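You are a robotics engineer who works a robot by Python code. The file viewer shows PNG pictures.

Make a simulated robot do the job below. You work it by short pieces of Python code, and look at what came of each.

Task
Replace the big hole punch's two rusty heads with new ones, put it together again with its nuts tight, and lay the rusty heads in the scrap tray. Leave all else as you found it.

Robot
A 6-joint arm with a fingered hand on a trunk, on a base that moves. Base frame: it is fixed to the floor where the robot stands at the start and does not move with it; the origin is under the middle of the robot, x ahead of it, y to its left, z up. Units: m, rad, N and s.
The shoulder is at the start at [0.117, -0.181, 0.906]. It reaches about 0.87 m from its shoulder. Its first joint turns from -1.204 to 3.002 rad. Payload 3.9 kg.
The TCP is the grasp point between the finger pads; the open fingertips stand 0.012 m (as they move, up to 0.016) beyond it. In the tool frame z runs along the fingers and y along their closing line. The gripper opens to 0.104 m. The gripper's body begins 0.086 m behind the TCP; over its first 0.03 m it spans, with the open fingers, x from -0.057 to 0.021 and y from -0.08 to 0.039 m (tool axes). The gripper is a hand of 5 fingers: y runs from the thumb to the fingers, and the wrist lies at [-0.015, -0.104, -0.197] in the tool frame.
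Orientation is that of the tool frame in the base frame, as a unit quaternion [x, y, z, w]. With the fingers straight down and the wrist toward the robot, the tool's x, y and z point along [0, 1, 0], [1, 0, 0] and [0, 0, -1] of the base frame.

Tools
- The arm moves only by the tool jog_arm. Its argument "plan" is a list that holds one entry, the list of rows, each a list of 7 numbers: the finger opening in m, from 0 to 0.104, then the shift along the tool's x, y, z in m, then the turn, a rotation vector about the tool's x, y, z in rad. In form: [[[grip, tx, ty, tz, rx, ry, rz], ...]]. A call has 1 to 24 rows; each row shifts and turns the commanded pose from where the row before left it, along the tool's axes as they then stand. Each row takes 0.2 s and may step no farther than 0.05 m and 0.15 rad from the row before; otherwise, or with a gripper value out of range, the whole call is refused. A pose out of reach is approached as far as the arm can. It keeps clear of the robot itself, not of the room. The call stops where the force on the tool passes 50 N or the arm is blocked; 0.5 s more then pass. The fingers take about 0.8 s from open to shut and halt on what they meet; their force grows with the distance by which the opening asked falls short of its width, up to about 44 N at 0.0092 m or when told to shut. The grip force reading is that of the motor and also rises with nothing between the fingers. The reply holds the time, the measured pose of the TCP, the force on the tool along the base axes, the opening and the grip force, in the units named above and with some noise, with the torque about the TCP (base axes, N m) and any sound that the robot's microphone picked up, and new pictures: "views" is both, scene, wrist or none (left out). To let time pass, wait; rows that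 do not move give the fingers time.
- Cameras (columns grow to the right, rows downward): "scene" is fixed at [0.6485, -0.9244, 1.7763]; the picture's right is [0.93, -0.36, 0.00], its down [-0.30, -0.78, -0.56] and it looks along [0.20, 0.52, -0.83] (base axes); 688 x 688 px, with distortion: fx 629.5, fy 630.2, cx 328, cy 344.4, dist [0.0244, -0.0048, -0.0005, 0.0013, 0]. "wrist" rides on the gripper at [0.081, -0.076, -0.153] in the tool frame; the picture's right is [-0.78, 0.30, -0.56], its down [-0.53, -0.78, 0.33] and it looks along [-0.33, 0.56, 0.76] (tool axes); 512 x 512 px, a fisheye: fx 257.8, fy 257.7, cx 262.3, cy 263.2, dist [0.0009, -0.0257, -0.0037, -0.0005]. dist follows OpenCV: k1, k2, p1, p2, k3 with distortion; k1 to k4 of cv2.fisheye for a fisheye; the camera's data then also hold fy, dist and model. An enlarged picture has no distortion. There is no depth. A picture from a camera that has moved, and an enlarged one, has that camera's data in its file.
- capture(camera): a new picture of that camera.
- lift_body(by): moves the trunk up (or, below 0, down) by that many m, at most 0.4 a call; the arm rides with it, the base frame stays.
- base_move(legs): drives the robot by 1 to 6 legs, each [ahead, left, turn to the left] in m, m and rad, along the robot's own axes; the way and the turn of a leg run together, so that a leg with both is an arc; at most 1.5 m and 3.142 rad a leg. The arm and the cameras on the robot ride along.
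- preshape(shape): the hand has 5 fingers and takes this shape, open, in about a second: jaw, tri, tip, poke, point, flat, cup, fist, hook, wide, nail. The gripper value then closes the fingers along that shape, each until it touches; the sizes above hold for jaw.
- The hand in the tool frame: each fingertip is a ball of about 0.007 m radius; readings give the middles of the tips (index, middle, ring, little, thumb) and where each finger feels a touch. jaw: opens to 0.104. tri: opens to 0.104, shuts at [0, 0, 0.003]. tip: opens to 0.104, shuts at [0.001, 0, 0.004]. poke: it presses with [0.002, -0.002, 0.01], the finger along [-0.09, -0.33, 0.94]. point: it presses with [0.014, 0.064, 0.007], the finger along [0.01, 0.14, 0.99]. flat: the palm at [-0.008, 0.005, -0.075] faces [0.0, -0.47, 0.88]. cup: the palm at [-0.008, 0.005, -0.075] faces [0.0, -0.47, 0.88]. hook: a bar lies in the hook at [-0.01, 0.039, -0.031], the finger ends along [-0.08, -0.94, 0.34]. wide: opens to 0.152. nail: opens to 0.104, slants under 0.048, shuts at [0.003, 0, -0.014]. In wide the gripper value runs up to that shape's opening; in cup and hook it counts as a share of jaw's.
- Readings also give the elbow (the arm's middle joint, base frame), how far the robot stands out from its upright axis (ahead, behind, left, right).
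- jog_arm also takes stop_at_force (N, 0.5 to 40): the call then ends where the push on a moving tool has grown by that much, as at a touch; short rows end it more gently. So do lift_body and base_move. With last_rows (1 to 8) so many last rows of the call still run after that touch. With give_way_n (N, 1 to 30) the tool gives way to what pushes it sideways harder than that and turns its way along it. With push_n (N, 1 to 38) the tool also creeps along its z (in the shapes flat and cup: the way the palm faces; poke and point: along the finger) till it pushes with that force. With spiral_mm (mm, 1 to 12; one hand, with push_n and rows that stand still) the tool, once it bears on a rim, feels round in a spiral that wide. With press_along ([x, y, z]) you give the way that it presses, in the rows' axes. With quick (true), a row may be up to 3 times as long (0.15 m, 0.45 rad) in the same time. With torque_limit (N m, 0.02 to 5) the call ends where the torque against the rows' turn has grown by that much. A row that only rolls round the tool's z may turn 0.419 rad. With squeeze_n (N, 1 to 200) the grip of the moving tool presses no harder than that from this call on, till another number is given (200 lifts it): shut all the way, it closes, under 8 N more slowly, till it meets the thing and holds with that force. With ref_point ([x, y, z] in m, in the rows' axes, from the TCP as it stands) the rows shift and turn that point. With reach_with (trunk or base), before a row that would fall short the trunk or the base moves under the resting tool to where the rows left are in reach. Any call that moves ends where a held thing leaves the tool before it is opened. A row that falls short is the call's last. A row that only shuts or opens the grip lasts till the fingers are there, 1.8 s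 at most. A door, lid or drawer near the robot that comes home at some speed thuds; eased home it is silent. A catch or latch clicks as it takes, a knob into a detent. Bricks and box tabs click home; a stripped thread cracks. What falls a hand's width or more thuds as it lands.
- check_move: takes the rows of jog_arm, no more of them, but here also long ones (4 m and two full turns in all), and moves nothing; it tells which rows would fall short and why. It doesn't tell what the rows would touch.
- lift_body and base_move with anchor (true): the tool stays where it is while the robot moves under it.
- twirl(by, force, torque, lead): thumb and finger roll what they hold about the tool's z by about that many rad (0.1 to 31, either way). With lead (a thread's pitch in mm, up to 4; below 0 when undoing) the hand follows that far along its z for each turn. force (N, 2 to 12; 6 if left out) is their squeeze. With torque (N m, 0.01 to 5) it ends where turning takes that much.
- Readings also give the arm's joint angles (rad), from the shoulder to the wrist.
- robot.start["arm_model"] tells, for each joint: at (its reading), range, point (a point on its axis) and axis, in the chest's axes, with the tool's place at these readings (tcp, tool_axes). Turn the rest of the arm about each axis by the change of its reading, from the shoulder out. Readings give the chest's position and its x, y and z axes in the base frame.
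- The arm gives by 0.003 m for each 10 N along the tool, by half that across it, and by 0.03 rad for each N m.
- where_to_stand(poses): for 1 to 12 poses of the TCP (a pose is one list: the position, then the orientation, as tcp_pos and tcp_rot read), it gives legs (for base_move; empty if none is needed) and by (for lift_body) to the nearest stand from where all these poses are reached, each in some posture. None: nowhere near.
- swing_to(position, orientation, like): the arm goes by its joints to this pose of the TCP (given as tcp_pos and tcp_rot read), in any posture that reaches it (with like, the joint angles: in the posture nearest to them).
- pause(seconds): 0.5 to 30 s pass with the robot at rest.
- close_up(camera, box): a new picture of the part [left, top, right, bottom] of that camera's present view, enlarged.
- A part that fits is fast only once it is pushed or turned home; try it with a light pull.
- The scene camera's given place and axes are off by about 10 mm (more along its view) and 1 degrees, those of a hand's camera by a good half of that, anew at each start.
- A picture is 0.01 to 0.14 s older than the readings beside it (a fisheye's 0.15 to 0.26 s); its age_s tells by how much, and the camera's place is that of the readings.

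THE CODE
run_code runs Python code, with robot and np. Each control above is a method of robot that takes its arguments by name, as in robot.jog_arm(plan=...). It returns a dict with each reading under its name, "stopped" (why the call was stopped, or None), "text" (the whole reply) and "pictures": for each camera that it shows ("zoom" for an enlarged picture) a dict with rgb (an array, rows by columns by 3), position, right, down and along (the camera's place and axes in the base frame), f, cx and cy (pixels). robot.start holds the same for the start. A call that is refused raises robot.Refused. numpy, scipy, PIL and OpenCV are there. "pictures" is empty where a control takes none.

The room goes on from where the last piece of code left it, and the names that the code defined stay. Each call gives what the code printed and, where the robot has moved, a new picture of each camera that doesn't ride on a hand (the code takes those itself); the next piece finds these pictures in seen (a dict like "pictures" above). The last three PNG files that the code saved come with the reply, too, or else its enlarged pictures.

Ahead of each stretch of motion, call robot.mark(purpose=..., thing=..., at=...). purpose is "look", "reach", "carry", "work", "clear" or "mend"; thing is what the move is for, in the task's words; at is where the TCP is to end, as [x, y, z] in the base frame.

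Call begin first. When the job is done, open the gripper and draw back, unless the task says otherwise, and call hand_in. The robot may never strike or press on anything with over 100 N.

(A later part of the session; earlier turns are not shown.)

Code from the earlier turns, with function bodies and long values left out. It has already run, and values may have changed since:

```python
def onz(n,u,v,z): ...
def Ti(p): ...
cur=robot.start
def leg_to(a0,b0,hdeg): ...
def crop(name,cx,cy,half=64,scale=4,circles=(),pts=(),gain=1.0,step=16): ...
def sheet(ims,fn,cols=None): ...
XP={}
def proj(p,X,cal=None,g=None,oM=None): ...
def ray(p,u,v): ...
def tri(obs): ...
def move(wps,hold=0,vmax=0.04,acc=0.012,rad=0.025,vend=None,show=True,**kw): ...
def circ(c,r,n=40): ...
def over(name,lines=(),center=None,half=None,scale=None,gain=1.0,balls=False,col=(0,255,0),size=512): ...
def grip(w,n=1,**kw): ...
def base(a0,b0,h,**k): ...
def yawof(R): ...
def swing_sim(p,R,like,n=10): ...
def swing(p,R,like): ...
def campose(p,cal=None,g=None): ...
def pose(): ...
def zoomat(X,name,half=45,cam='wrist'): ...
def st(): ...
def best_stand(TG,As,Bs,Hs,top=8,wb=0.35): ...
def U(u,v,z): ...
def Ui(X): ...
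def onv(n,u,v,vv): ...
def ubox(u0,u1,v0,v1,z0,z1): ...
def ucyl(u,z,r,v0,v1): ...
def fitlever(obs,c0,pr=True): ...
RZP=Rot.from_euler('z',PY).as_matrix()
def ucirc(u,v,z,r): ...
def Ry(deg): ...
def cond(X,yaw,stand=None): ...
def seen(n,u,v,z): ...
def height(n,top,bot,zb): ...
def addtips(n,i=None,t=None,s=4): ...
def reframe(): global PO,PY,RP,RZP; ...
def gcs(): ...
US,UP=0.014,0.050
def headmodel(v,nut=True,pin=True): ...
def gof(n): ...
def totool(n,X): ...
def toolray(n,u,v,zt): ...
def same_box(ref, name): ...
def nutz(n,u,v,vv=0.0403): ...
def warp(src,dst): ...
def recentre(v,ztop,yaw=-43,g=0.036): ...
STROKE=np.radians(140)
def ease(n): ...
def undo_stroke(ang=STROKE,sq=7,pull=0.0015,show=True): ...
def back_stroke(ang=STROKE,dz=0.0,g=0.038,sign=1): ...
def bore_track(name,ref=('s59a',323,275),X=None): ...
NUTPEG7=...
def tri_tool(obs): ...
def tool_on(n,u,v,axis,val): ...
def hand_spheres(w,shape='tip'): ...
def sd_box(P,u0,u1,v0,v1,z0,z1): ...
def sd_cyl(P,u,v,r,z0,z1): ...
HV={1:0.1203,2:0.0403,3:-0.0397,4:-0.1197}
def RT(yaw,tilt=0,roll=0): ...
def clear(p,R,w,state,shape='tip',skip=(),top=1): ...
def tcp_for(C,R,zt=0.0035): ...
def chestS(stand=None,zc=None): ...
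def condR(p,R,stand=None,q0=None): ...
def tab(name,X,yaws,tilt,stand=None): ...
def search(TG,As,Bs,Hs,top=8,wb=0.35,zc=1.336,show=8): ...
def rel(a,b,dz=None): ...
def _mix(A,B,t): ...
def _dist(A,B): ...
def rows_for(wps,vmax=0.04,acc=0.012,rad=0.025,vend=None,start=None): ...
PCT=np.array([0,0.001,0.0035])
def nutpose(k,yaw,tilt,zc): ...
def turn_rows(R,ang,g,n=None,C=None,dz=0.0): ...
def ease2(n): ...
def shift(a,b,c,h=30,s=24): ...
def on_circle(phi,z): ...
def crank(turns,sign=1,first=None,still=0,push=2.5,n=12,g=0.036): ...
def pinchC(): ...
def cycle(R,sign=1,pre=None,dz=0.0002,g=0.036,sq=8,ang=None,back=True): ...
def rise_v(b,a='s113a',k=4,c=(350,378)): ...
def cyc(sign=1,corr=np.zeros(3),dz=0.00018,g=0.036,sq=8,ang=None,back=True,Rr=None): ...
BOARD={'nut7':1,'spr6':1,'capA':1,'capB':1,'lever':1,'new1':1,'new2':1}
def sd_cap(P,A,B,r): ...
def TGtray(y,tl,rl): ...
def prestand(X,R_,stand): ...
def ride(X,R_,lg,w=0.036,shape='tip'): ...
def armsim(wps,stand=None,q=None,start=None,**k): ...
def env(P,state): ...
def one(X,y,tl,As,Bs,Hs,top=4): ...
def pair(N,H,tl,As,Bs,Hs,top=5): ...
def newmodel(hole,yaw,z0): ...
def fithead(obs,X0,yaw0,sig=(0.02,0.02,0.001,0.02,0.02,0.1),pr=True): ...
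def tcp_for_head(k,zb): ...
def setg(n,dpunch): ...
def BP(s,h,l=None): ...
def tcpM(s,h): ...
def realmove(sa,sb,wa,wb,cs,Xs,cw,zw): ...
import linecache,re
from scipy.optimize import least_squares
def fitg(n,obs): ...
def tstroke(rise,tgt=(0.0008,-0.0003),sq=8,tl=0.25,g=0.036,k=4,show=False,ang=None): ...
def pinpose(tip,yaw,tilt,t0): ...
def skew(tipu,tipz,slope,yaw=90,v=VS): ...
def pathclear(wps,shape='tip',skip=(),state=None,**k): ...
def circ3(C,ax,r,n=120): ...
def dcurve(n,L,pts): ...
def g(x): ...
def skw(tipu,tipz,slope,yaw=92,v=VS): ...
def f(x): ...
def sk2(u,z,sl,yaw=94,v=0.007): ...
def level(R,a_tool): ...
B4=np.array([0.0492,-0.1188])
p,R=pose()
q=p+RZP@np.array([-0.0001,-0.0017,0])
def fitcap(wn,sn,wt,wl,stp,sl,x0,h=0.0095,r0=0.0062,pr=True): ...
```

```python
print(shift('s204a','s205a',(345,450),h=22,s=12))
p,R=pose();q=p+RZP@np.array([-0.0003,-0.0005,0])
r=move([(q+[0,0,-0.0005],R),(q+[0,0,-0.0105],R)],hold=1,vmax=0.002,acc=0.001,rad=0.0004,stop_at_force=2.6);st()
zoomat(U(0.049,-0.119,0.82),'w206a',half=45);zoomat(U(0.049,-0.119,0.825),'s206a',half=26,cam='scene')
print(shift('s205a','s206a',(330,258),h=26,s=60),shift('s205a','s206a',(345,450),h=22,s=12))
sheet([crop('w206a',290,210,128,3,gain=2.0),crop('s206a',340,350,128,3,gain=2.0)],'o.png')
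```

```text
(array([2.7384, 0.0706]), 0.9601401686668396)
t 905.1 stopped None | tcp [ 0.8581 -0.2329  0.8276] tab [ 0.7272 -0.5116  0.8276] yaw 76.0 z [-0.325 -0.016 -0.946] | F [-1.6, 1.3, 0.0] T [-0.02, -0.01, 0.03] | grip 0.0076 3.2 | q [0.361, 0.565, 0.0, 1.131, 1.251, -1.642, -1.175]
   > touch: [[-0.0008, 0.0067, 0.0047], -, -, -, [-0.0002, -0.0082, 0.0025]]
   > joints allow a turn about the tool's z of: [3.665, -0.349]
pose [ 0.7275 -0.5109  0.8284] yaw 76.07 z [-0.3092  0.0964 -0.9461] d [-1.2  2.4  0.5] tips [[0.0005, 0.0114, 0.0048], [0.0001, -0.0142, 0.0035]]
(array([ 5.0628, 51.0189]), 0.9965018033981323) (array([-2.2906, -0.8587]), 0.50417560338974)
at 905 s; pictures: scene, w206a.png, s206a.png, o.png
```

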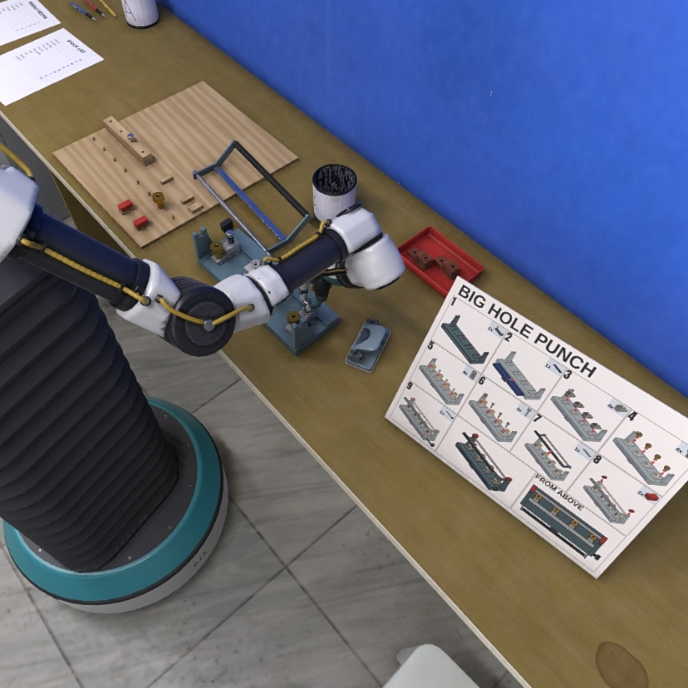

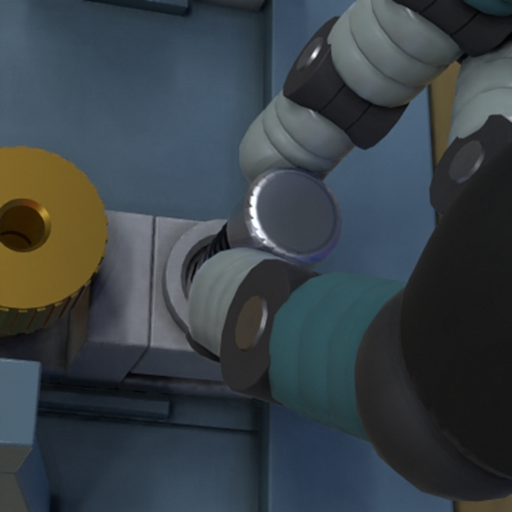

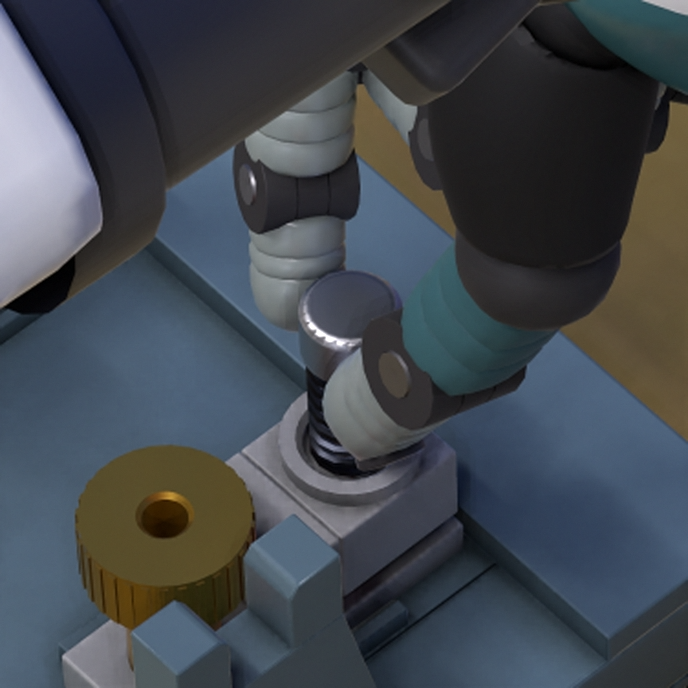

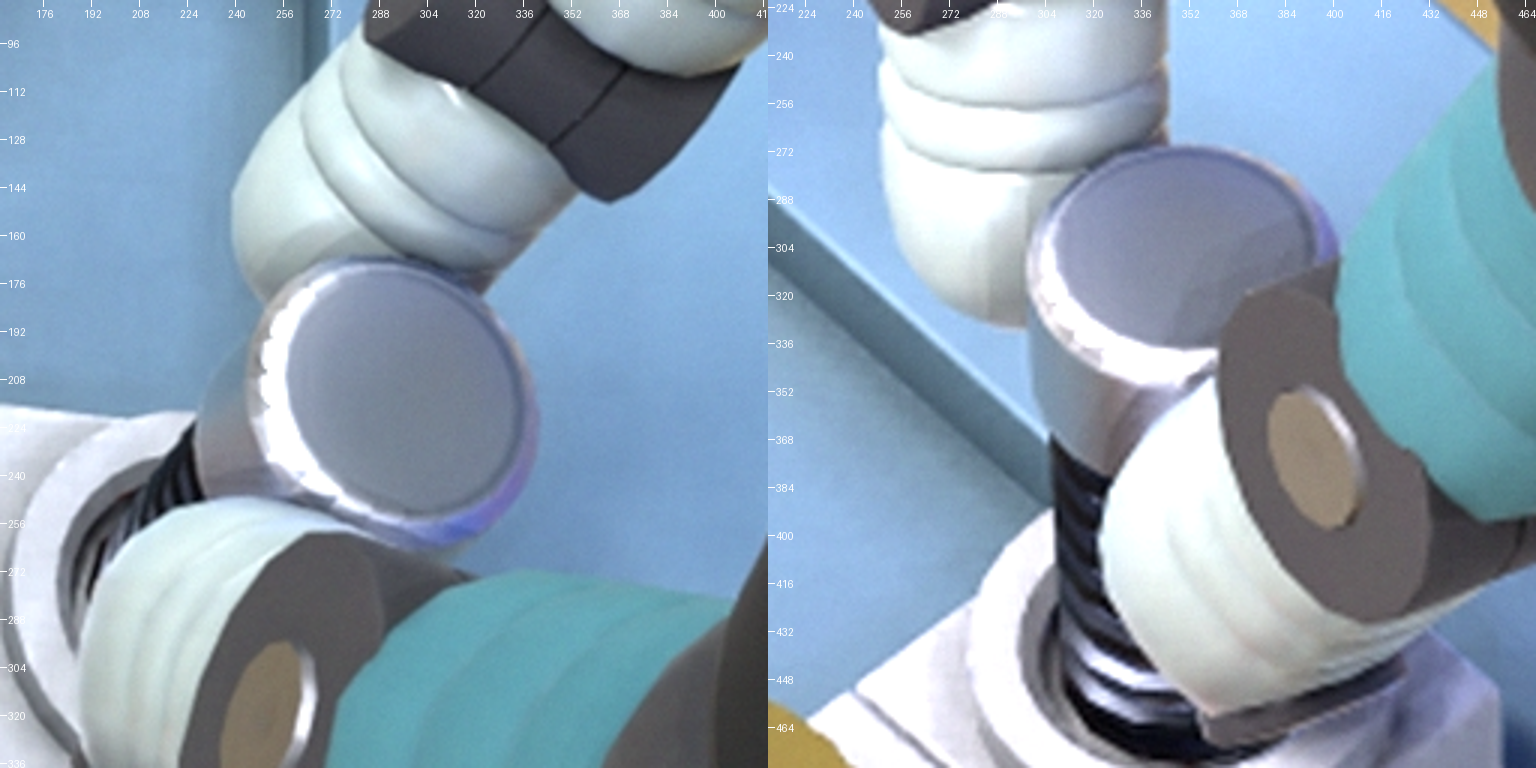

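```python
robot.mark(purpose='clear',thing='pin of the fourth head',at=[float(x) for x in pose()[0]+[0,0,0.06]])
r=grip(0.025)
STATE={2:'h',4:'hnsp'}
M_=(0.23,0.145,10)
C7=np.r_[XP['peg7'][:2],0.7868];print(Ti(NUTPEG7[0]).round(4),Ti(C7).round(4))
for y in (0,15,25,35): print(y,np.round(condR(C7+[0,0,0.0035],Ry(y),M_)[:2],3),np.round(condR(C7+[0,0,0.10],Ry(y),M_)[:2],3))
for y in (-125,-115,-90,-60,-30,0,25,40,60): print('seat',y,np.round(condR(U(US,HV[2],0.8136),Ry(y),M_)[:2],3),condR(U(US,HV[2],0.8136),Ry(y),M_)[2].round(2),clear(U(US,HV[2],0.8136)-Ry(y)[:,1]*0.001,Ry(y),0.037,{2:'hn',4:'hnsp'},'tip',skip=('nut2',),top=2))
ph,Rh=prestand(C7+[0,0,0.105],Ry(25),M_);p,R=pose()
w=[(p+[0,0,0.06],R,0.025),(ph,Rh,0.038)]
print(Ti(ph));armsim(w);print(pathclear(w));lg=leg_to(*M_);print(lg,ride(ph,Rh,lg,0.038,'tip'));print(STROKE)
```

```text
t 906.5 stopped None | tcp [ 0.8581 -0.2328  0.8278] tab [ 0.7273 -0.5115  0.8278] yaw 76.0 z [-0.323 -0.013 -0.946] | F [0.0, 0.4, 0.5] T [0.02, 0.0, -0.02] | grip 0.0249 0.2 | q [0.361, 0.565, 0.0, 1.131, 1.251, -1.642, -1.175]
   > mean force: [0.18, -0.1, -0.22]
   > joints allow a turn about the tool's z of: [3.665, -0.349]
[ 0.6803 -0.0483  0.7897] [ 0.6789 -0.0486  0.7868]
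0 [0.09  0.011] [0.085 0.048]
15 [0.091 0.102] [0.08  0.171]
25 [0.09  0.168] [0.078 0.256]
35 [0.088 0.232] [0.077 0.337]
seat -125 [0.055 0.637] [ 0.44  0.46  0.    0.81 -0.14 -1.64  2.09] [(8.8, 'head2', 'thumb'), (18.8, 'stud2', 'index')]
seat -115 [0.067 0.608] [ 0.34  0.47  0.    0.95 -0.15 -1.6   1.97] [(10.5, 'head2', 'thumb'), (18.8, 'stud2', 'index')]
seat -90 [0.086 0.572] [ 0.14  0.52  0.    1.2  -0.13 -1.42  1.67] [(15.8, 'head2', 'index'), (18.8, 'stud2', 'index')]
seat -60 [0.095 0.594] [-0.07  0.62  0.    1.38  0.   -1.12  1.33] [(9.0, 'head2', 'index'), (18.8, 'stud2', 'index')]
seat -30 [0.072 0.675] [-0.22  0.76  0.    1.44  0.28 -0.77  0.88] [(4.5, 'head2', 'index'), (18.8, 'stud2', 'index')]
seat 0 [0.048 0.801] [-0.25  0.9   0.    1.4   0.91 -0.58  0.06] [(0.9, 'head2', 'index'), (18.8, 'stud2', 'index')]
seat 25 [0.049 0.913] [-0.09  0.95  0.    1.21  1.49 -0.77 -0.83] [(2.6, 'head2', 'index'), (18.8, 'stud2', 'index')]
seat 40 [0.044 0.952] [ 0.08  0.92  0.    1.01  1.58 -1.02 -1.23] [(5.2, 'head2', 'index'), (18.8, 'stud2', 'index')]
seat 60 [0.011 1.023] [ 0.5   0.82  0.    0.53  1.4  -1.37 -1.76] [(8.3, 'head2', 'index'), (18.8, 'stud2', 'index')]
[ 0.7105 -0.4228  0.8918]
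rows 11 sheet 0.124 sv 0.060 body 0.26 dq 0.19 lowest joint 0.978 [-0.1   0.3   0.    2.04  0.39 -1.28 -0.12]
(11, (3.7, 'pin4', 'thumb'))
[0.0704947903623461, 0.4052272885022965, -0.08046707480056703] (((35.5, 'upL', 'thumb'), np.float64(0.235)), np.float64(0.247))
2.443460952792061
at 906 s; pictures: scene
```

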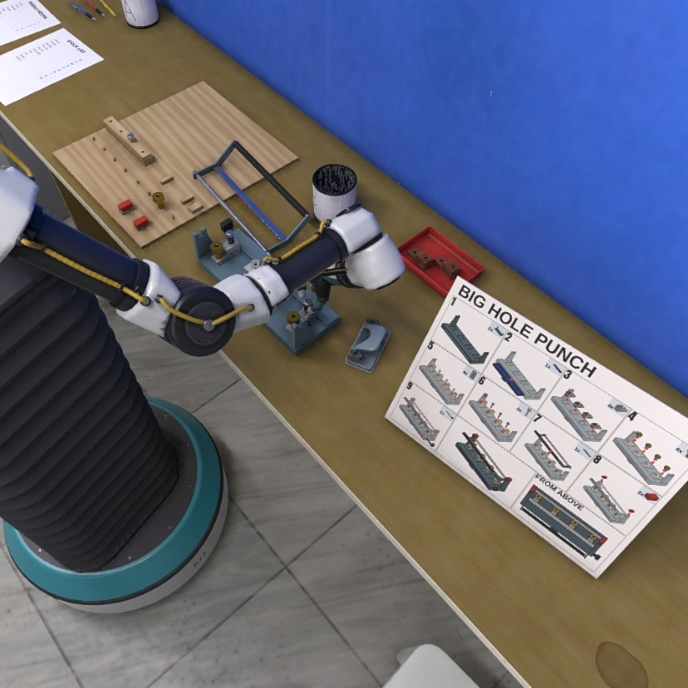

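```python
r=move([(p+[0,0,0.06],R,0.025),(ph,Rh,0.038)],vmax=0.04,acc=0.008,squeeze_n=8)
robot.mark(purpose='reach',thing='nut of the second head',at=[float(x) for x in C7+[0,0,0.0035]])
r=base(*M_)
zoomat(U(0.04,-0.1,0.81),'s207a',half=44,cam='scene')
R7=Ry(25)
r=move([(C7+[0,0,0.0035+0.024]-R7[:,1]*0.001,R7,0.038)],hold=2,vmax=0.03,acc=0.01,vend=0.006);st()
zoomat(C7+[0,0,0.008],'w207b',half=50);zoomat(C7+[0,0,0.008],'s207b',half=30,cam='scene')
p,R=pose();L=circ(np.r_[(p+R@PCT)[:2],0.7925],0.013)+circ(np.r_[(p+R@PCT)[:2],0.7925],0.004)
sheet([over('w207b',L,gain=1.3,balls=True),over('s207b',L,center=(344,344),half=256,scale=1,balls=True),over('s207a',headmodel(-0.1191),gain=1.4,center=(400,344),half=256,scale=1)],'o.png')
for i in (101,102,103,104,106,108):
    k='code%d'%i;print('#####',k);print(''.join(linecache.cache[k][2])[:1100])
```

```text
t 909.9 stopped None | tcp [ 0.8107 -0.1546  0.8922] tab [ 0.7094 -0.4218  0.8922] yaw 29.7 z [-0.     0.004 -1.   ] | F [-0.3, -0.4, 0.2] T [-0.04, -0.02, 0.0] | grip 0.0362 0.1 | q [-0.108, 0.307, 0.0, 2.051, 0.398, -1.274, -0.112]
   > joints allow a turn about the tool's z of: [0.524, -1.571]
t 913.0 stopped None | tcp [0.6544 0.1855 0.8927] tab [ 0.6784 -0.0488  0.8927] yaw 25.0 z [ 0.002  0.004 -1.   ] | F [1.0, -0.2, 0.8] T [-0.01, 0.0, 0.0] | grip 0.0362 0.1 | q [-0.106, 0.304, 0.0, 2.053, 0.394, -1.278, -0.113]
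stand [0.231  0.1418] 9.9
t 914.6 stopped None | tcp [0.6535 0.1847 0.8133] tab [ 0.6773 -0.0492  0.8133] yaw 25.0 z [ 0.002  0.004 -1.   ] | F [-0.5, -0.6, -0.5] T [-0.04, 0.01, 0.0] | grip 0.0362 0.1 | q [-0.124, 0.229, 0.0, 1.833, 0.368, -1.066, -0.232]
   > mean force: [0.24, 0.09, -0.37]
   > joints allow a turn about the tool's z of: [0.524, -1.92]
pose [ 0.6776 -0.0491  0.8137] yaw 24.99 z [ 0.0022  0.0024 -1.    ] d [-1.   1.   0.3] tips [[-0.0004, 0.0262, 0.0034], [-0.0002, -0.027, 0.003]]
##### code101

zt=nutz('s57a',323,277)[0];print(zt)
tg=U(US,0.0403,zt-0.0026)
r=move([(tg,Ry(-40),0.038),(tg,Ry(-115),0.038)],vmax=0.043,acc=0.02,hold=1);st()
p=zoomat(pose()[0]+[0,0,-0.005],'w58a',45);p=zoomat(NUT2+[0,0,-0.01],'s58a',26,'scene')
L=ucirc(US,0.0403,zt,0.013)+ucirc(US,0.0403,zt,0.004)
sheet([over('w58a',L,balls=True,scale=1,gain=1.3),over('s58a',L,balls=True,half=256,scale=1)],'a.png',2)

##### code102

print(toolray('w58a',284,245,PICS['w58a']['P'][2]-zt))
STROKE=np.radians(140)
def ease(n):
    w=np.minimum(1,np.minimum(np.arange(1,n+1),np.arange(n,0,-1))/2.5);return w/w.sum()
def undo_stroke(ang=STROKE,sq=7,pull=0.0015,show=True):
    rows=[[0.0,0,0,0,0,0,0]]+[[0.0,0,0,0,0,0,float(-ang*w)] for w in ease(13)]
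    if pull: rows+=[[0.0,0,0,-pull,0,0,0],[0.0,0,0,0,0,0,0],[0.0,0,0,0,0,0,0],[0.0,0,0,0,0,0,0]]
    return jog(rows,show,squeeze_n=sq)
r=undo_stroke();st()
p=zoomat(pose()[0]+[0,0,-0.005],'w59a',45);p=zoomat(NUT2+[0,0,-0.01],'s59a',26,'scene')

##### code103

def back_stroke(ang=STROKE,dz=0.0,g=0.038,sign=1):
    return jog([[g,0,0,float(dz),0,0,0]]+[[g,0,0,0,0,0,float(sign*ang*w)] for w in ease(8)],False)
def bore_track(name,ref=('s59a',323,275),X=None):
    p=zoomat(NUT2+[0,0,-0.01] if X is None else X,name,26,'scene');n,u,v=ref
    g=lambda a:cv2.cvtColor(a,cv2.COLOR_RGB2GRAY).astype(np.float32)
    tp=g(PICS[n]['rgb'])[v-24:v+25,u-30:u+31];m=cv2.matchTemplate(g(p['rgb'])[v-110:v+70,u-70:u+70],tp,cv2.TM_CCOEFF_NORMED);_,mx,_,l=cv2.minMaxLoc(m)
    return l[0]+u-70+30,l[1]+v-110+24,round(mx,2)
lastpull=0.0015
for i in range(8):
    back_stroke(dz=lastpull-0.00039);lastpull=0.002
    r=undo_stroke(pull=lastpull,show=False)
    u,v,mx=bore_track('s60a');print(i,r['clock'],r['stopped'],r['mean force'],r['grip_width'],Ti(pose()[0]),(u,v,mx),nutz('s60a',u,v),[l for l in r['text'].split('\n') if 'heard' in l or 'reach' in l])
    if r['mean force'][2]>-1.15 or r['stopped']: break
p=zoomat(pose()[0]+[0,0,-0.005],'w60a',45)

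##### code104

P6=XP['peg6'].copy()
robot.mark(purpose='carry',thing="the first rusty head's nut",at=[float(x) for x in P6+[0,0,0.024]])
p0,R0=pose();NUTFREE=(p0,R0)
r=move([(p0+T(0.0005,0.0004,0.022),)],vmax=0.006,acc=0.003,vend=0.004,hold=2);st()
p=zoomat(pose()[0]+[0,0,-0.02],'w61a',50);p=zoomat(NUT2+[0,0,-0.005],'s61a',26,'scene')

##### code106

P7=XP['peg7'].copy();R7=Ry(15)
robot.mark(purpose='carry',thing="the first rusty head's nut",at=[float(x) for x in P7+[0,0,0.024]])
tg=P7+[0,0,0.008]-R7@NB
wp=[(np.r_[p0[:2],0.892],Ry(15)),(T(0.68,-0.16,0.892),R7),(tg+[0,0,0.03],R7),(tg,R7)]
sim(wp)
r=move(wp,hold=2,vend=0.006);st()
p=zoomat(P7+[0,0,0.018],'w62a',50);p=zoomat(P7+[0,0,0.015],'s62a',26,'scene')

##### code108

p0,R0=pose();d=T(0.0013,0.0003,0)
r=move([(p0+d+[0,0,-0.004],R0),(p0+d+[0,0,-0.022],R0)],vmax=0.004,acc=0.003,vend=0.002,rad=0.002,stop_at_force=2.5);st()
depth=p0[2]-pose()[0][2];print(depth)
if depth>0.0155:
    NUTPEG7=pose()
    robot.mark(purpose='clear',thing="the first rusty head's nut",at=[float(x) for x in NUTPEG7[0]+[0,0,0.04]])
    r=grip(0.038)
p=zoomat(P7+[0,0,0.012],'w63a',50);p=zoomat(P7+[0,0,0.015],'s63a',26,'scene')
at 915 s; pictures: scene, w207b.png, s207b.png, o.png
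```

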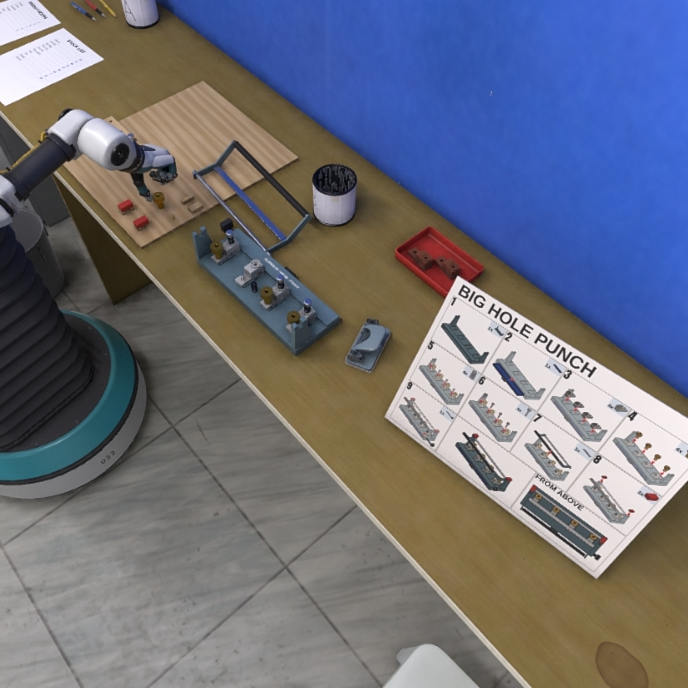

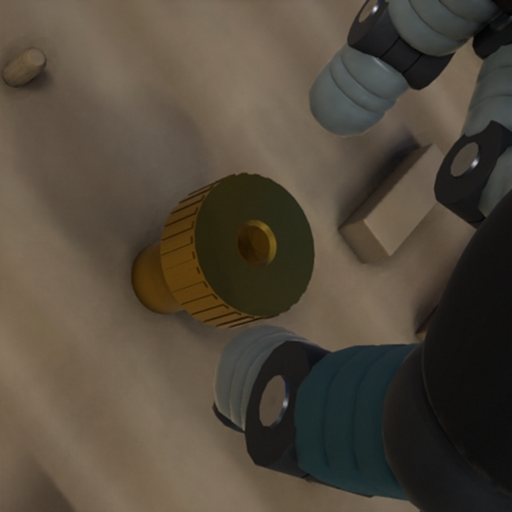

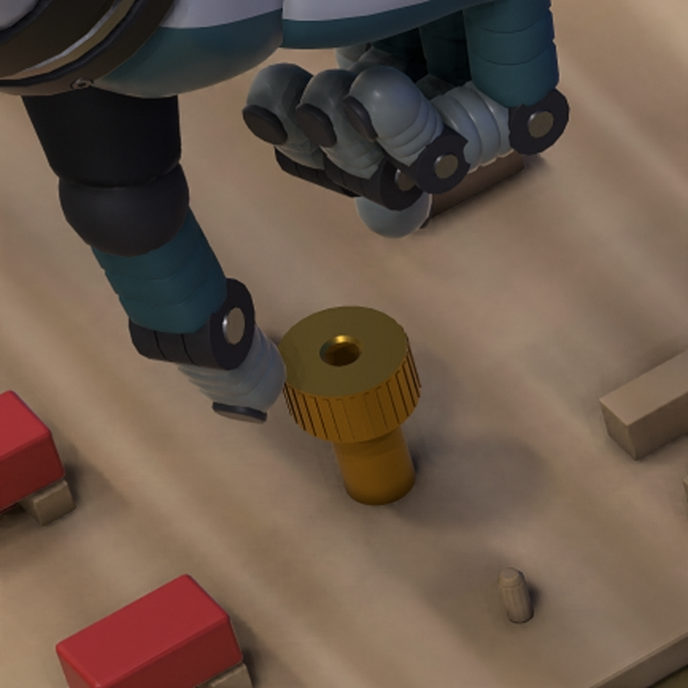

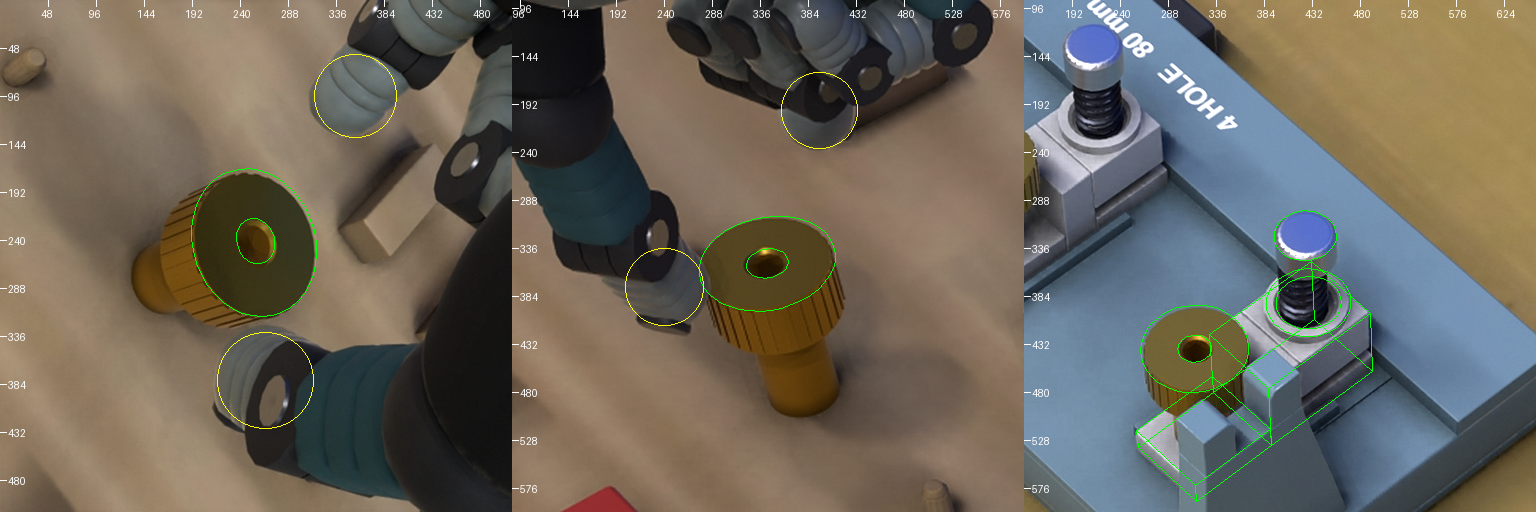

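```python
Xw=onz('w207b',257,243,0.7925);p,R=pose()
G=np.r_[Xw[:2],0.7903]
r=move([(G+[0,0,0.012],R7,0.038),(G,R7,0.038)],vmax=0.008,acc=0.004,stop_at_force=4)
r=grip(0.0,squeeze_n=8);print(cur['fingertips'],cur['touch'])
zoomat(C7,'w208a',half=50);print('nut top in tool',toolray('w208a',*proj('w208a',np.r_[Xw[:2],0.7925])[0],-0.0022))
if r['grip_width']>0.015:
    p,R=pose();tg=U(US,0.0408,0.796+0.008+0.0323)
    robot.mark(purpose='carry',thing='nut of the second head',at=[float(x) for x in U(US,0.0408,0.8175)])
    w=[(p+[0,0,0.095],R),(tg+[0,0,0.055],R7),(tg,R7)]
    armsim(w)
    r=move(w,hold=2,vmax=0.04,acc=0.007,vend=0.005);BOARD['nut7']=0;st()
    zoomat(U(US,HV[2],0.81),'s209a',half=30,cam='scene'); zoomat(U(US,HV[2],0.81),'w209a',half=50)
    p,R=pose()
    L=circ(p+[0,0,0.0022],0.013)+circ(p+[0,0,0.0022],0.004)+circ(p+[0,0,-0.0323],0.0068)+ucirc(US,0.0408,0.796,0.003)+ucirc(US,0.0408,0.781,0.003)+ucirc(0.0496,0.041,0.8014,0.0104)
    sheet([over('s209a',L,center=(344,344),half=170,scale=2),over('w209a',L,gain=1.3)],'o.png')
```

```text
t 916.0 stopped None | tcp [0.6559 0.1846 0.7908] tab [ 0.6795 -0.0501  0.7908] yaw 25.0 z [ 0.002  0.004 -1.   ] | F [-1.1, 0.2, 0.2] T [0.02, -0.03, 0.02] | grip 0.0362 0.0 | q [-0.115, 0.215, 0.0, 1.752, 0.374, -1.002, -0.267]
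   > joints allow a turn about the tool's z of: [0.524, -2.269]
t 917.6 stopped None | tcp [0.6555 0.1843 0.7907] tab [ 0.6791 -0.0503  0.7907] yaw 25.0 z [-0.001 -0.002 -1.   ] | F [0.2, 1.1, 0.0] T [0.03, -0.01, 0.04] | grip 0.0167 8.0 | q [-0.113, 0.213, 0.0, 1.752, 0.367, -1.009, -0.267]
   > mean force: [0.36, 0.05, 0.14]
   > touch: [[-0.0009, 0.0113, 0.0052], -, -, -, [-0.0001, -0.0127, 0.0024]]
   > joints allow a turn about the tool's z of: [0.524, -2.269]
[[0.0001, 0.0154, 0.0047], [-0.0087, -0.0028, -0.0528], [-0.0251, -0.0086, -0.0611], [-0.0358, -0.0076, -0.0665], [-0.0005, -0.0169, 0.0032]] [[-0.0009, 0.0113, 0.0052], None, None, None, [-0.0001, -0.0127, 0.0024]]
nut top in tool [ 0.0013 -0.0007 -0.0022]
rows 14 sheet 0.394 sv 0.041 body 0.18 dq 0.22 lowest joint 0.956 [-0.15  1.02  0.    1.31  1.51 -0.75 -0.74]
t 922.1 stopped None | tcp [ 0.765  -0.0982  0.835 ] tab [ 0.6857 -0.3532  0.835 ] yaw 25.0 z [-0.     0.004 -1.   ] | F [1.2, 0.4, -0.4] T [0.01, 0.02, 0.0] | grip 0.0178 8.3 | q [-0.178, 1.037, 0.0, 1.328, 1.522, -0.731, -0.726]
   > mean force: [-0.25, 0.25, -0.85]
   > touch: [[0.001, 0.011, 0.0049], -, -, -, [-0.0004, -0.0121, 0.0023]]
   > joints allow a turn about the tool's z of: [3.142, -0.698]
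pose [ 0.6861 -0.3534  0.8359] yaw 25.10 z [ 0.0014  0.004  -1.    ] d [-2.2  0.9  1. ] tips [[0.0001, 0.0152, 0.0036], [0.0013, -0.0184, 0.0037]]
at 922 s; pictures: scene, s209a.png, w209a.png, o.png
```

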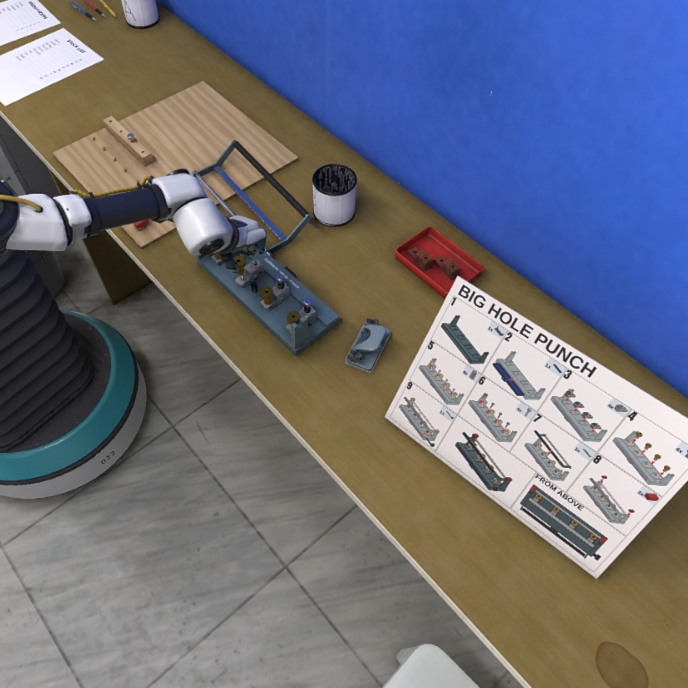

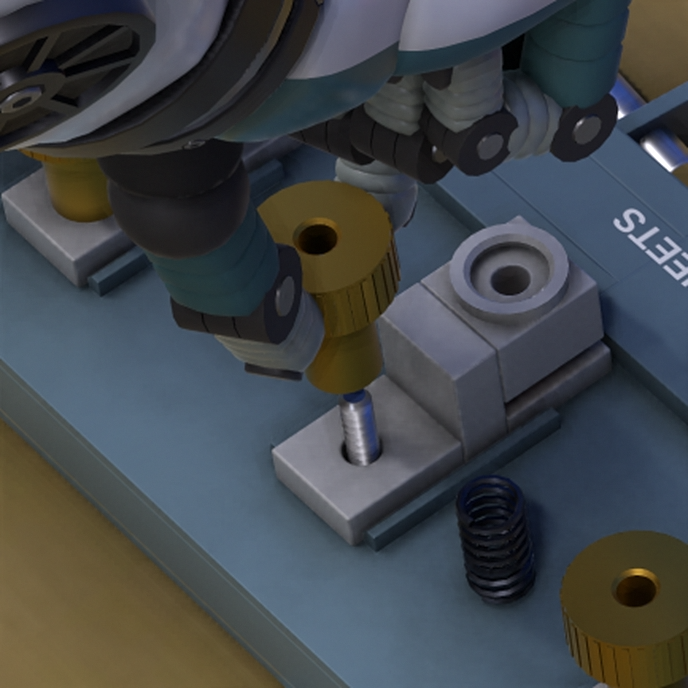

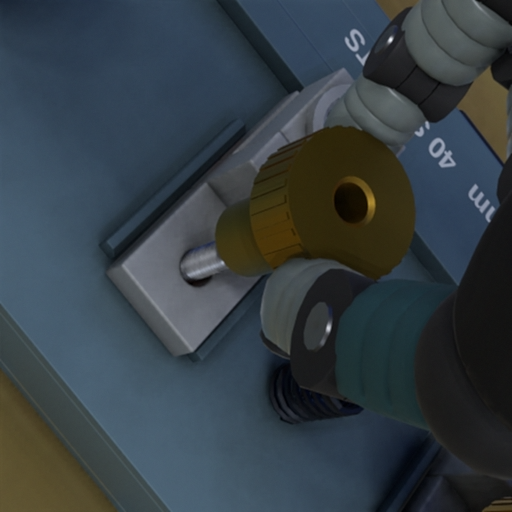

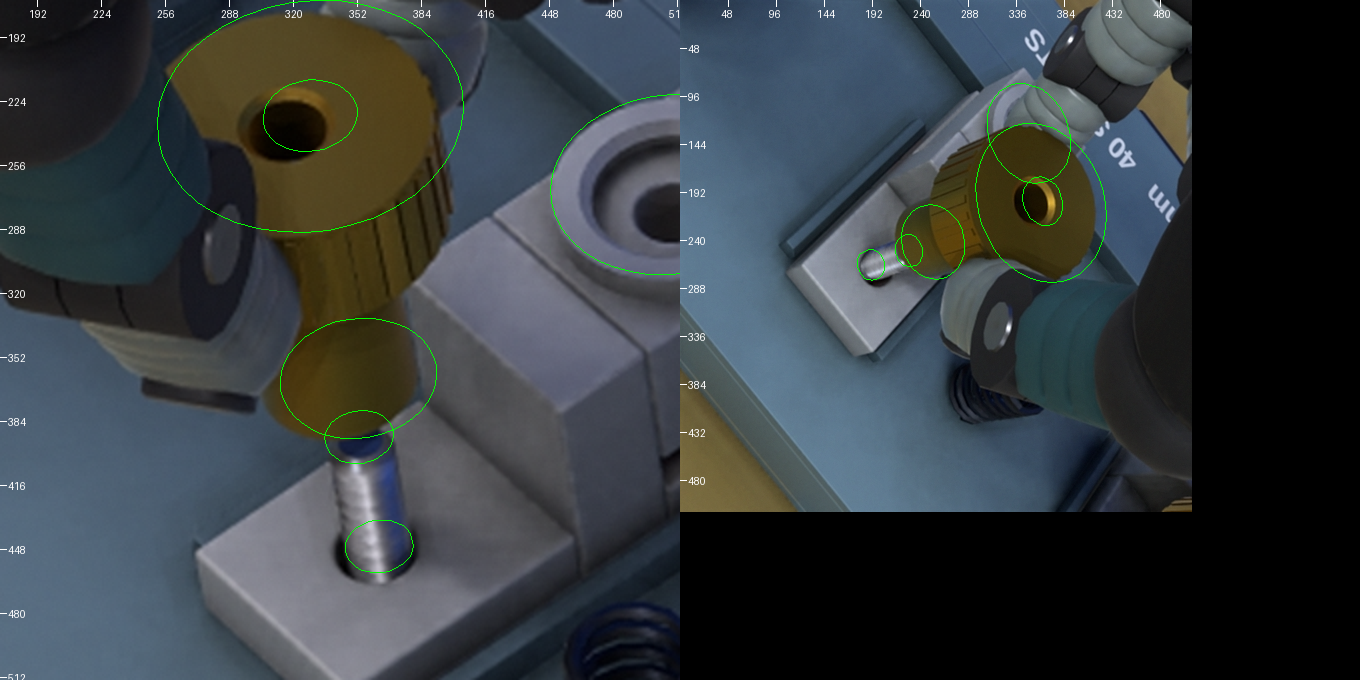

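```python
ST2_=Ui(onz('s209a',353.5,394,0.796));print('stud2',ST2_.round(4),Ui(onz('s209a',362,449.5,0.781)).round(4))
fitg('w209a',[(U(ST2_[0],ST2_[1],0.781),194,267),(U(*Ui(onz('s209a',273,454,0.781))),111,268),(U(*Ui(onz('s209a',351,518,0.781))),193,352)])
Xt,rs=tri([('s209a',316,236),('w209a',353.5,202)]);print('top',Ui(Xt).round(4),rs,totool('w209a',Xt).round(4))
Xb,rs=tri([('s209a',343.5,363),('w209a',247,239)]);print('bot',Ui(Xb).round(4),rs,np.linalg.norm(Xt-Xb),totool('w209a',Xb).round(4))
sheet([over('w209a',circ(Xt,0.013)+circ(Xb,0.0068)+ucirc(ST2_[0],ST2_[1],0.781,0.003),gain=1.6,center=(270,240),half=128,scale=3),over('s209a',circ(Xt,0.013)+circ(Xb,0.0068),gain=1.6,center=(344,330),half=128,scale=3)],'o.png')
```

```text
stud2 [0.0138 0.0404 0.796 ] [0.0135 0.0404 0.781 ]
cam shift mm [  5.1  -2.1 -10.3] res [-1.1 -1.   4.2  0.8 -3.2  0.2]
top [0.0127 0.042  0.8366] [0.0005, 0.0005] [ 0.0062 -0.0052 -0.0109]
bot [0.0136 0.0418 0.803 ] [0.0002, 0.0002] 0.03356062042043962 [ 0.0056 -0.0045  0.0226]
at 922 s; pictures: o.png
```

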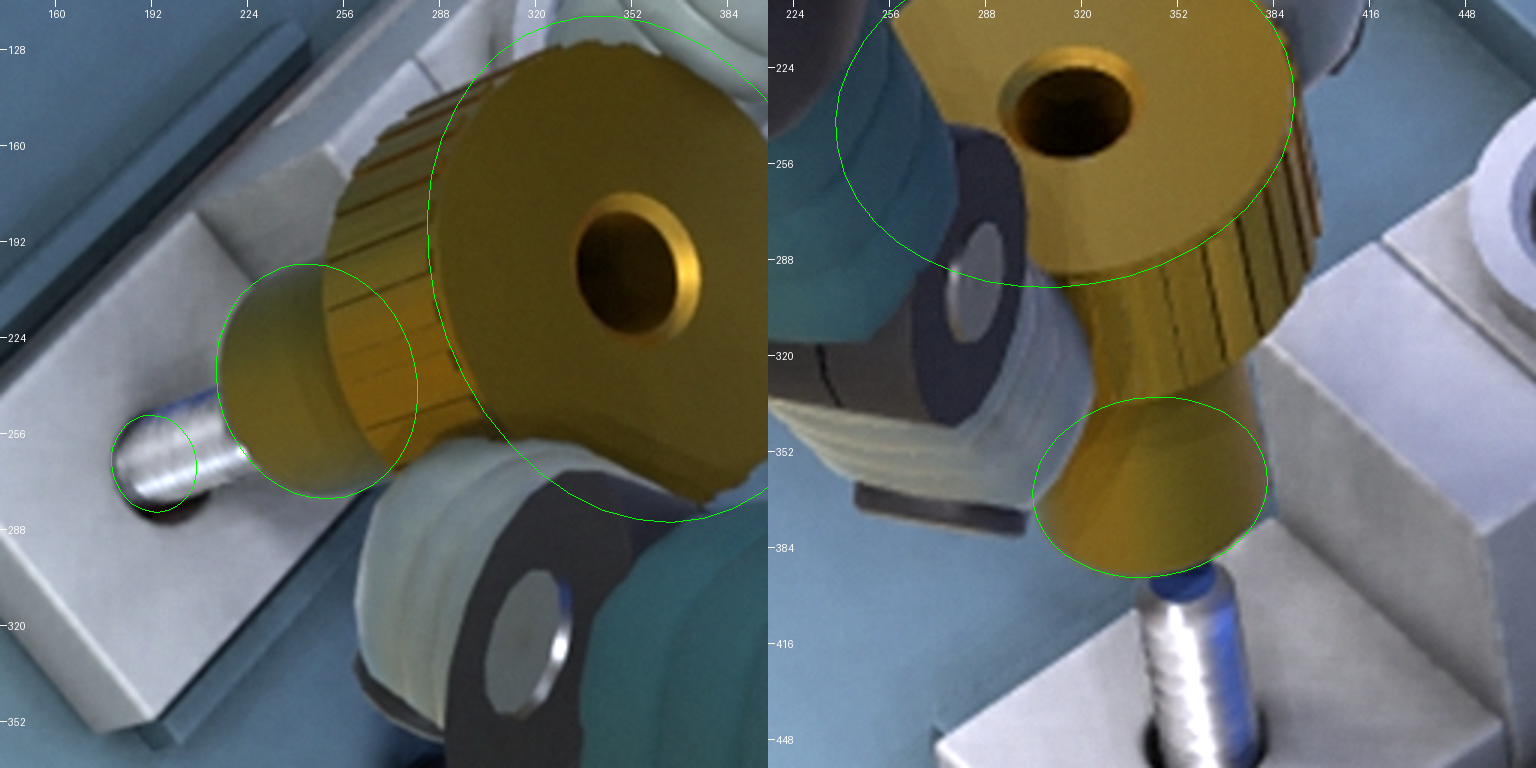

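```python
fitg('w209a',[(U(ST2_[0],ST2_[1],0.781),193,266)])
Xt,rs=tri([('s209a',316,236),('w209a',353.5,202)]);print('top',Ui(Xt).round(4),rs,totool('w209a',Xt).round(4))
Xb,rs=tri([('s209a',343.5,363),('w209a',247,239)]);print('bot',Ui(Xb).round(4),rs,np.linalg.norm(Xt-Xb),totool('w209a',Xb).round(4))
dd=np.r_[(ST2_-Ui(Xb))[:2],0.7980-Xb[2]];print(dd.round(4))
p,R=pose()
r=move([(p+RZP@dd,R)],hold=2,vmax=0.003,acc=0.003,stop_at_force=3.5)
zoomat(U(US,HV[2],0.81),'s210a',half=30,cam='scene'); zoomat(U(US,HV[2],0.81),'w210a',half=50)
sheet([crop('w210a',250,240,128,3,gain=1.6),crop('s210a',344,350,128,3,gain=1.6)],'o.png')
```

```text
cam shift mm [-0.3  0.2 -0.2] res [-0.  0.]
top [0.0129 0.0415 0.8377] [0.0002, 0.0002] [ 0.0015 -0.0011 -0.0019]
bot [0.0138 0.0417 0.8034] [0.0001, 0.0001] 0.03435846750988328 [ 0.0012 -0.0004  0.0324]
[ 0.     -0.0013 -0.0054]
t 923.1 stopped None | tcp [ 0.7657 -0.0993  0.8305] tab [ 0.6859 -0.3545  0.8305] yaw 25.0 z [-0.     0.004 -1.   ] | F [-0.7, -0.4, -0.3] T [-0.02, 0.02, -0.03] | grip 0.0178 8.3 | q [-0.162, 1.018, 0.0, 1.306, 1.517, -0.738, -0.749]
   > mean force: [0.3, 0.17, -0.38]
   > touch: [[0.0011, 0.0106, 0.0039], -, -, -, [-0.0001, -0.0123, 0.0025]]
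   > joints allow a turn about the tool's z of: [2.967, -0.698]
at 923 s; pictures: scene, s210a.png, w210a.png, o.png
```

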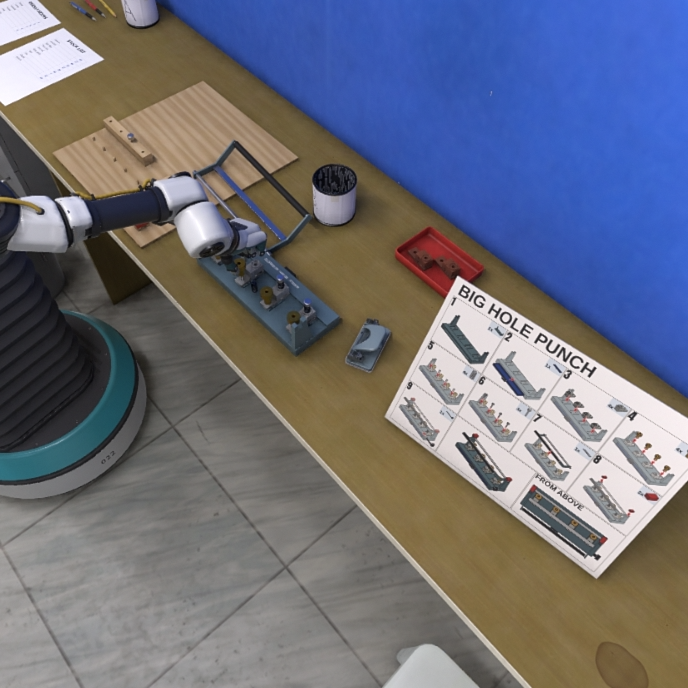

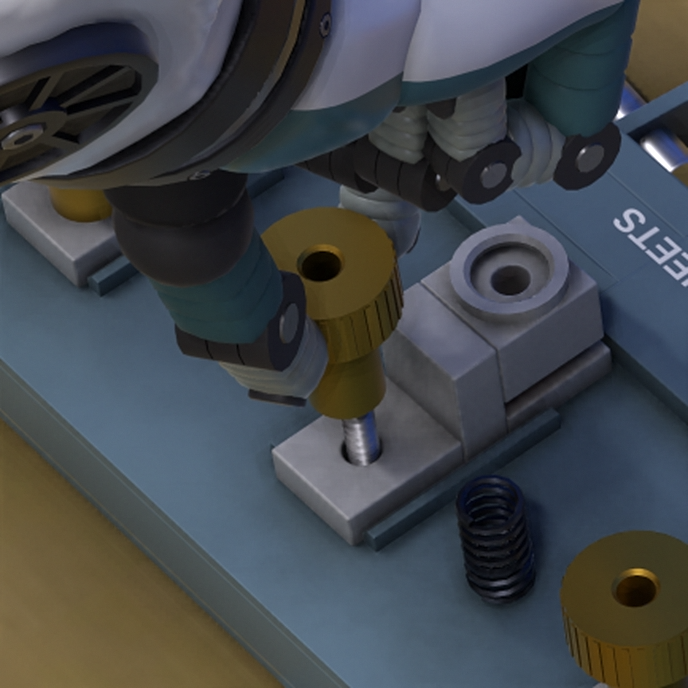

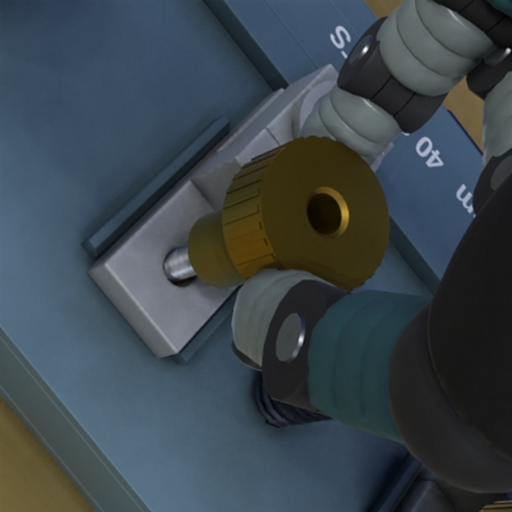

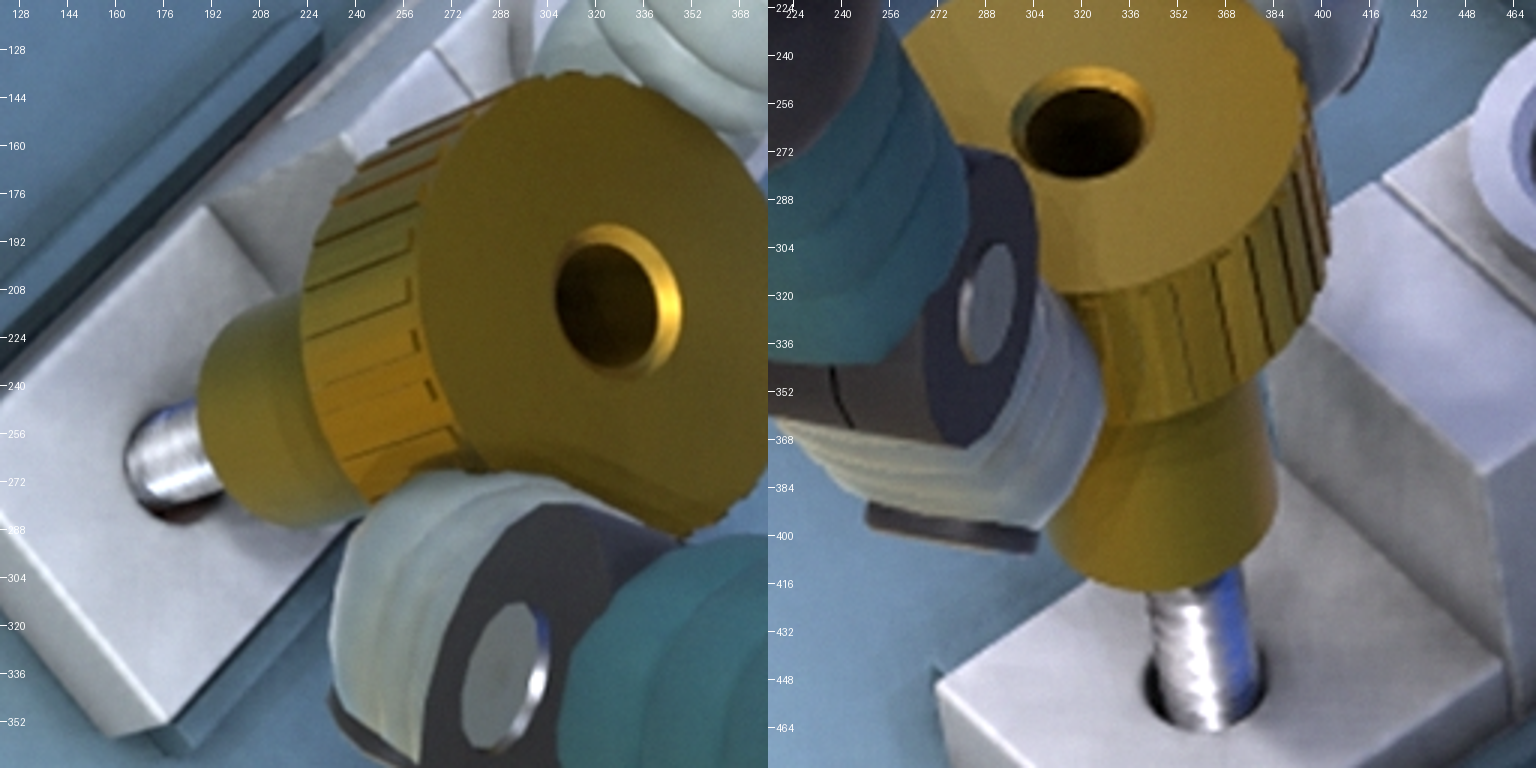

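```python
fitg('w210a',[(U(ST2_[0],ST2_[1],0.781),176.5,265)])
Xt,rs=tri([('s210a',320,262),('w210a',327,212)]);print('top',Ui(Xt).round(4),rs)
Xb,rs=tri([('s210a',346.5,388.5),('w210a',219.5,249)]);print('bot',Ui(Xb).round(4),rs,np.linalg.norm(Xt-Xb))
dd=np.r_[(ST2_-Ui(Xb))[:2],0];print(dd.round(4))
p,R=pose();q=p+RZP@dd
if np.linalg.norm(dd)<0.0016:
    r=move([(q+[0,0,-0.0007],R),(q+[0,0,0.8198-Xt[2]-0.0012],R)],hold=2,vmax=0.003,acc=0.0015,rad=0.0005,stop_at_force=3.5)
    zoomat(U(US,HV[2],0.81),'s211a',half=30,cam='scene'); zoomat(U(US,HV[2],0.81),'w211a',half=50)
    print(Ui(pose()[0]).round(4));sheet([crop('w211a',230,250,128,3,gain=1.6),crop('s211a',344,370,128,3,gain=1.6)],'o.png')
```

```text
cam shift mm [-0.5 -0.6 -0.2] res [-0.  0.]
top [0.0121 0.0403 0.8328] [0.0002, 0.0002]
bot [0.0129 0.0406 0.7983] [0.0002, 0.0002] 0.034428743220576145
[ 0.0009 -0.0002  0.    ]
t 924.9 stopped None | tcp [ 0.7666 -0.0997  0.8183] tab [ 0.6866 -0.3551  0.8183] yaw 25.1 z [ 0.     0.006 -1.   ] | F [-0.1, 0.7, 1.3] T [-0.06, 0.06, -0.01] | grip 0.0178 7.7 | q [-0.112, 0.97, 0.0, 1.248, 1.494, -0.764, -0.798]
   > mean force: [0.38, -0.01, 0.67]
   > touch: [[0.0011, 0.0108, 0.0043], -, -, -, [0.0002, -0.0117, 0.0033]]
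   > joints allow a turn about the tool's z of: [2.967, -0.524]
[0.0152 0.039  0.8177]
at 925 s; pictures: scene, s211a.png, w211a.png, o.png
```

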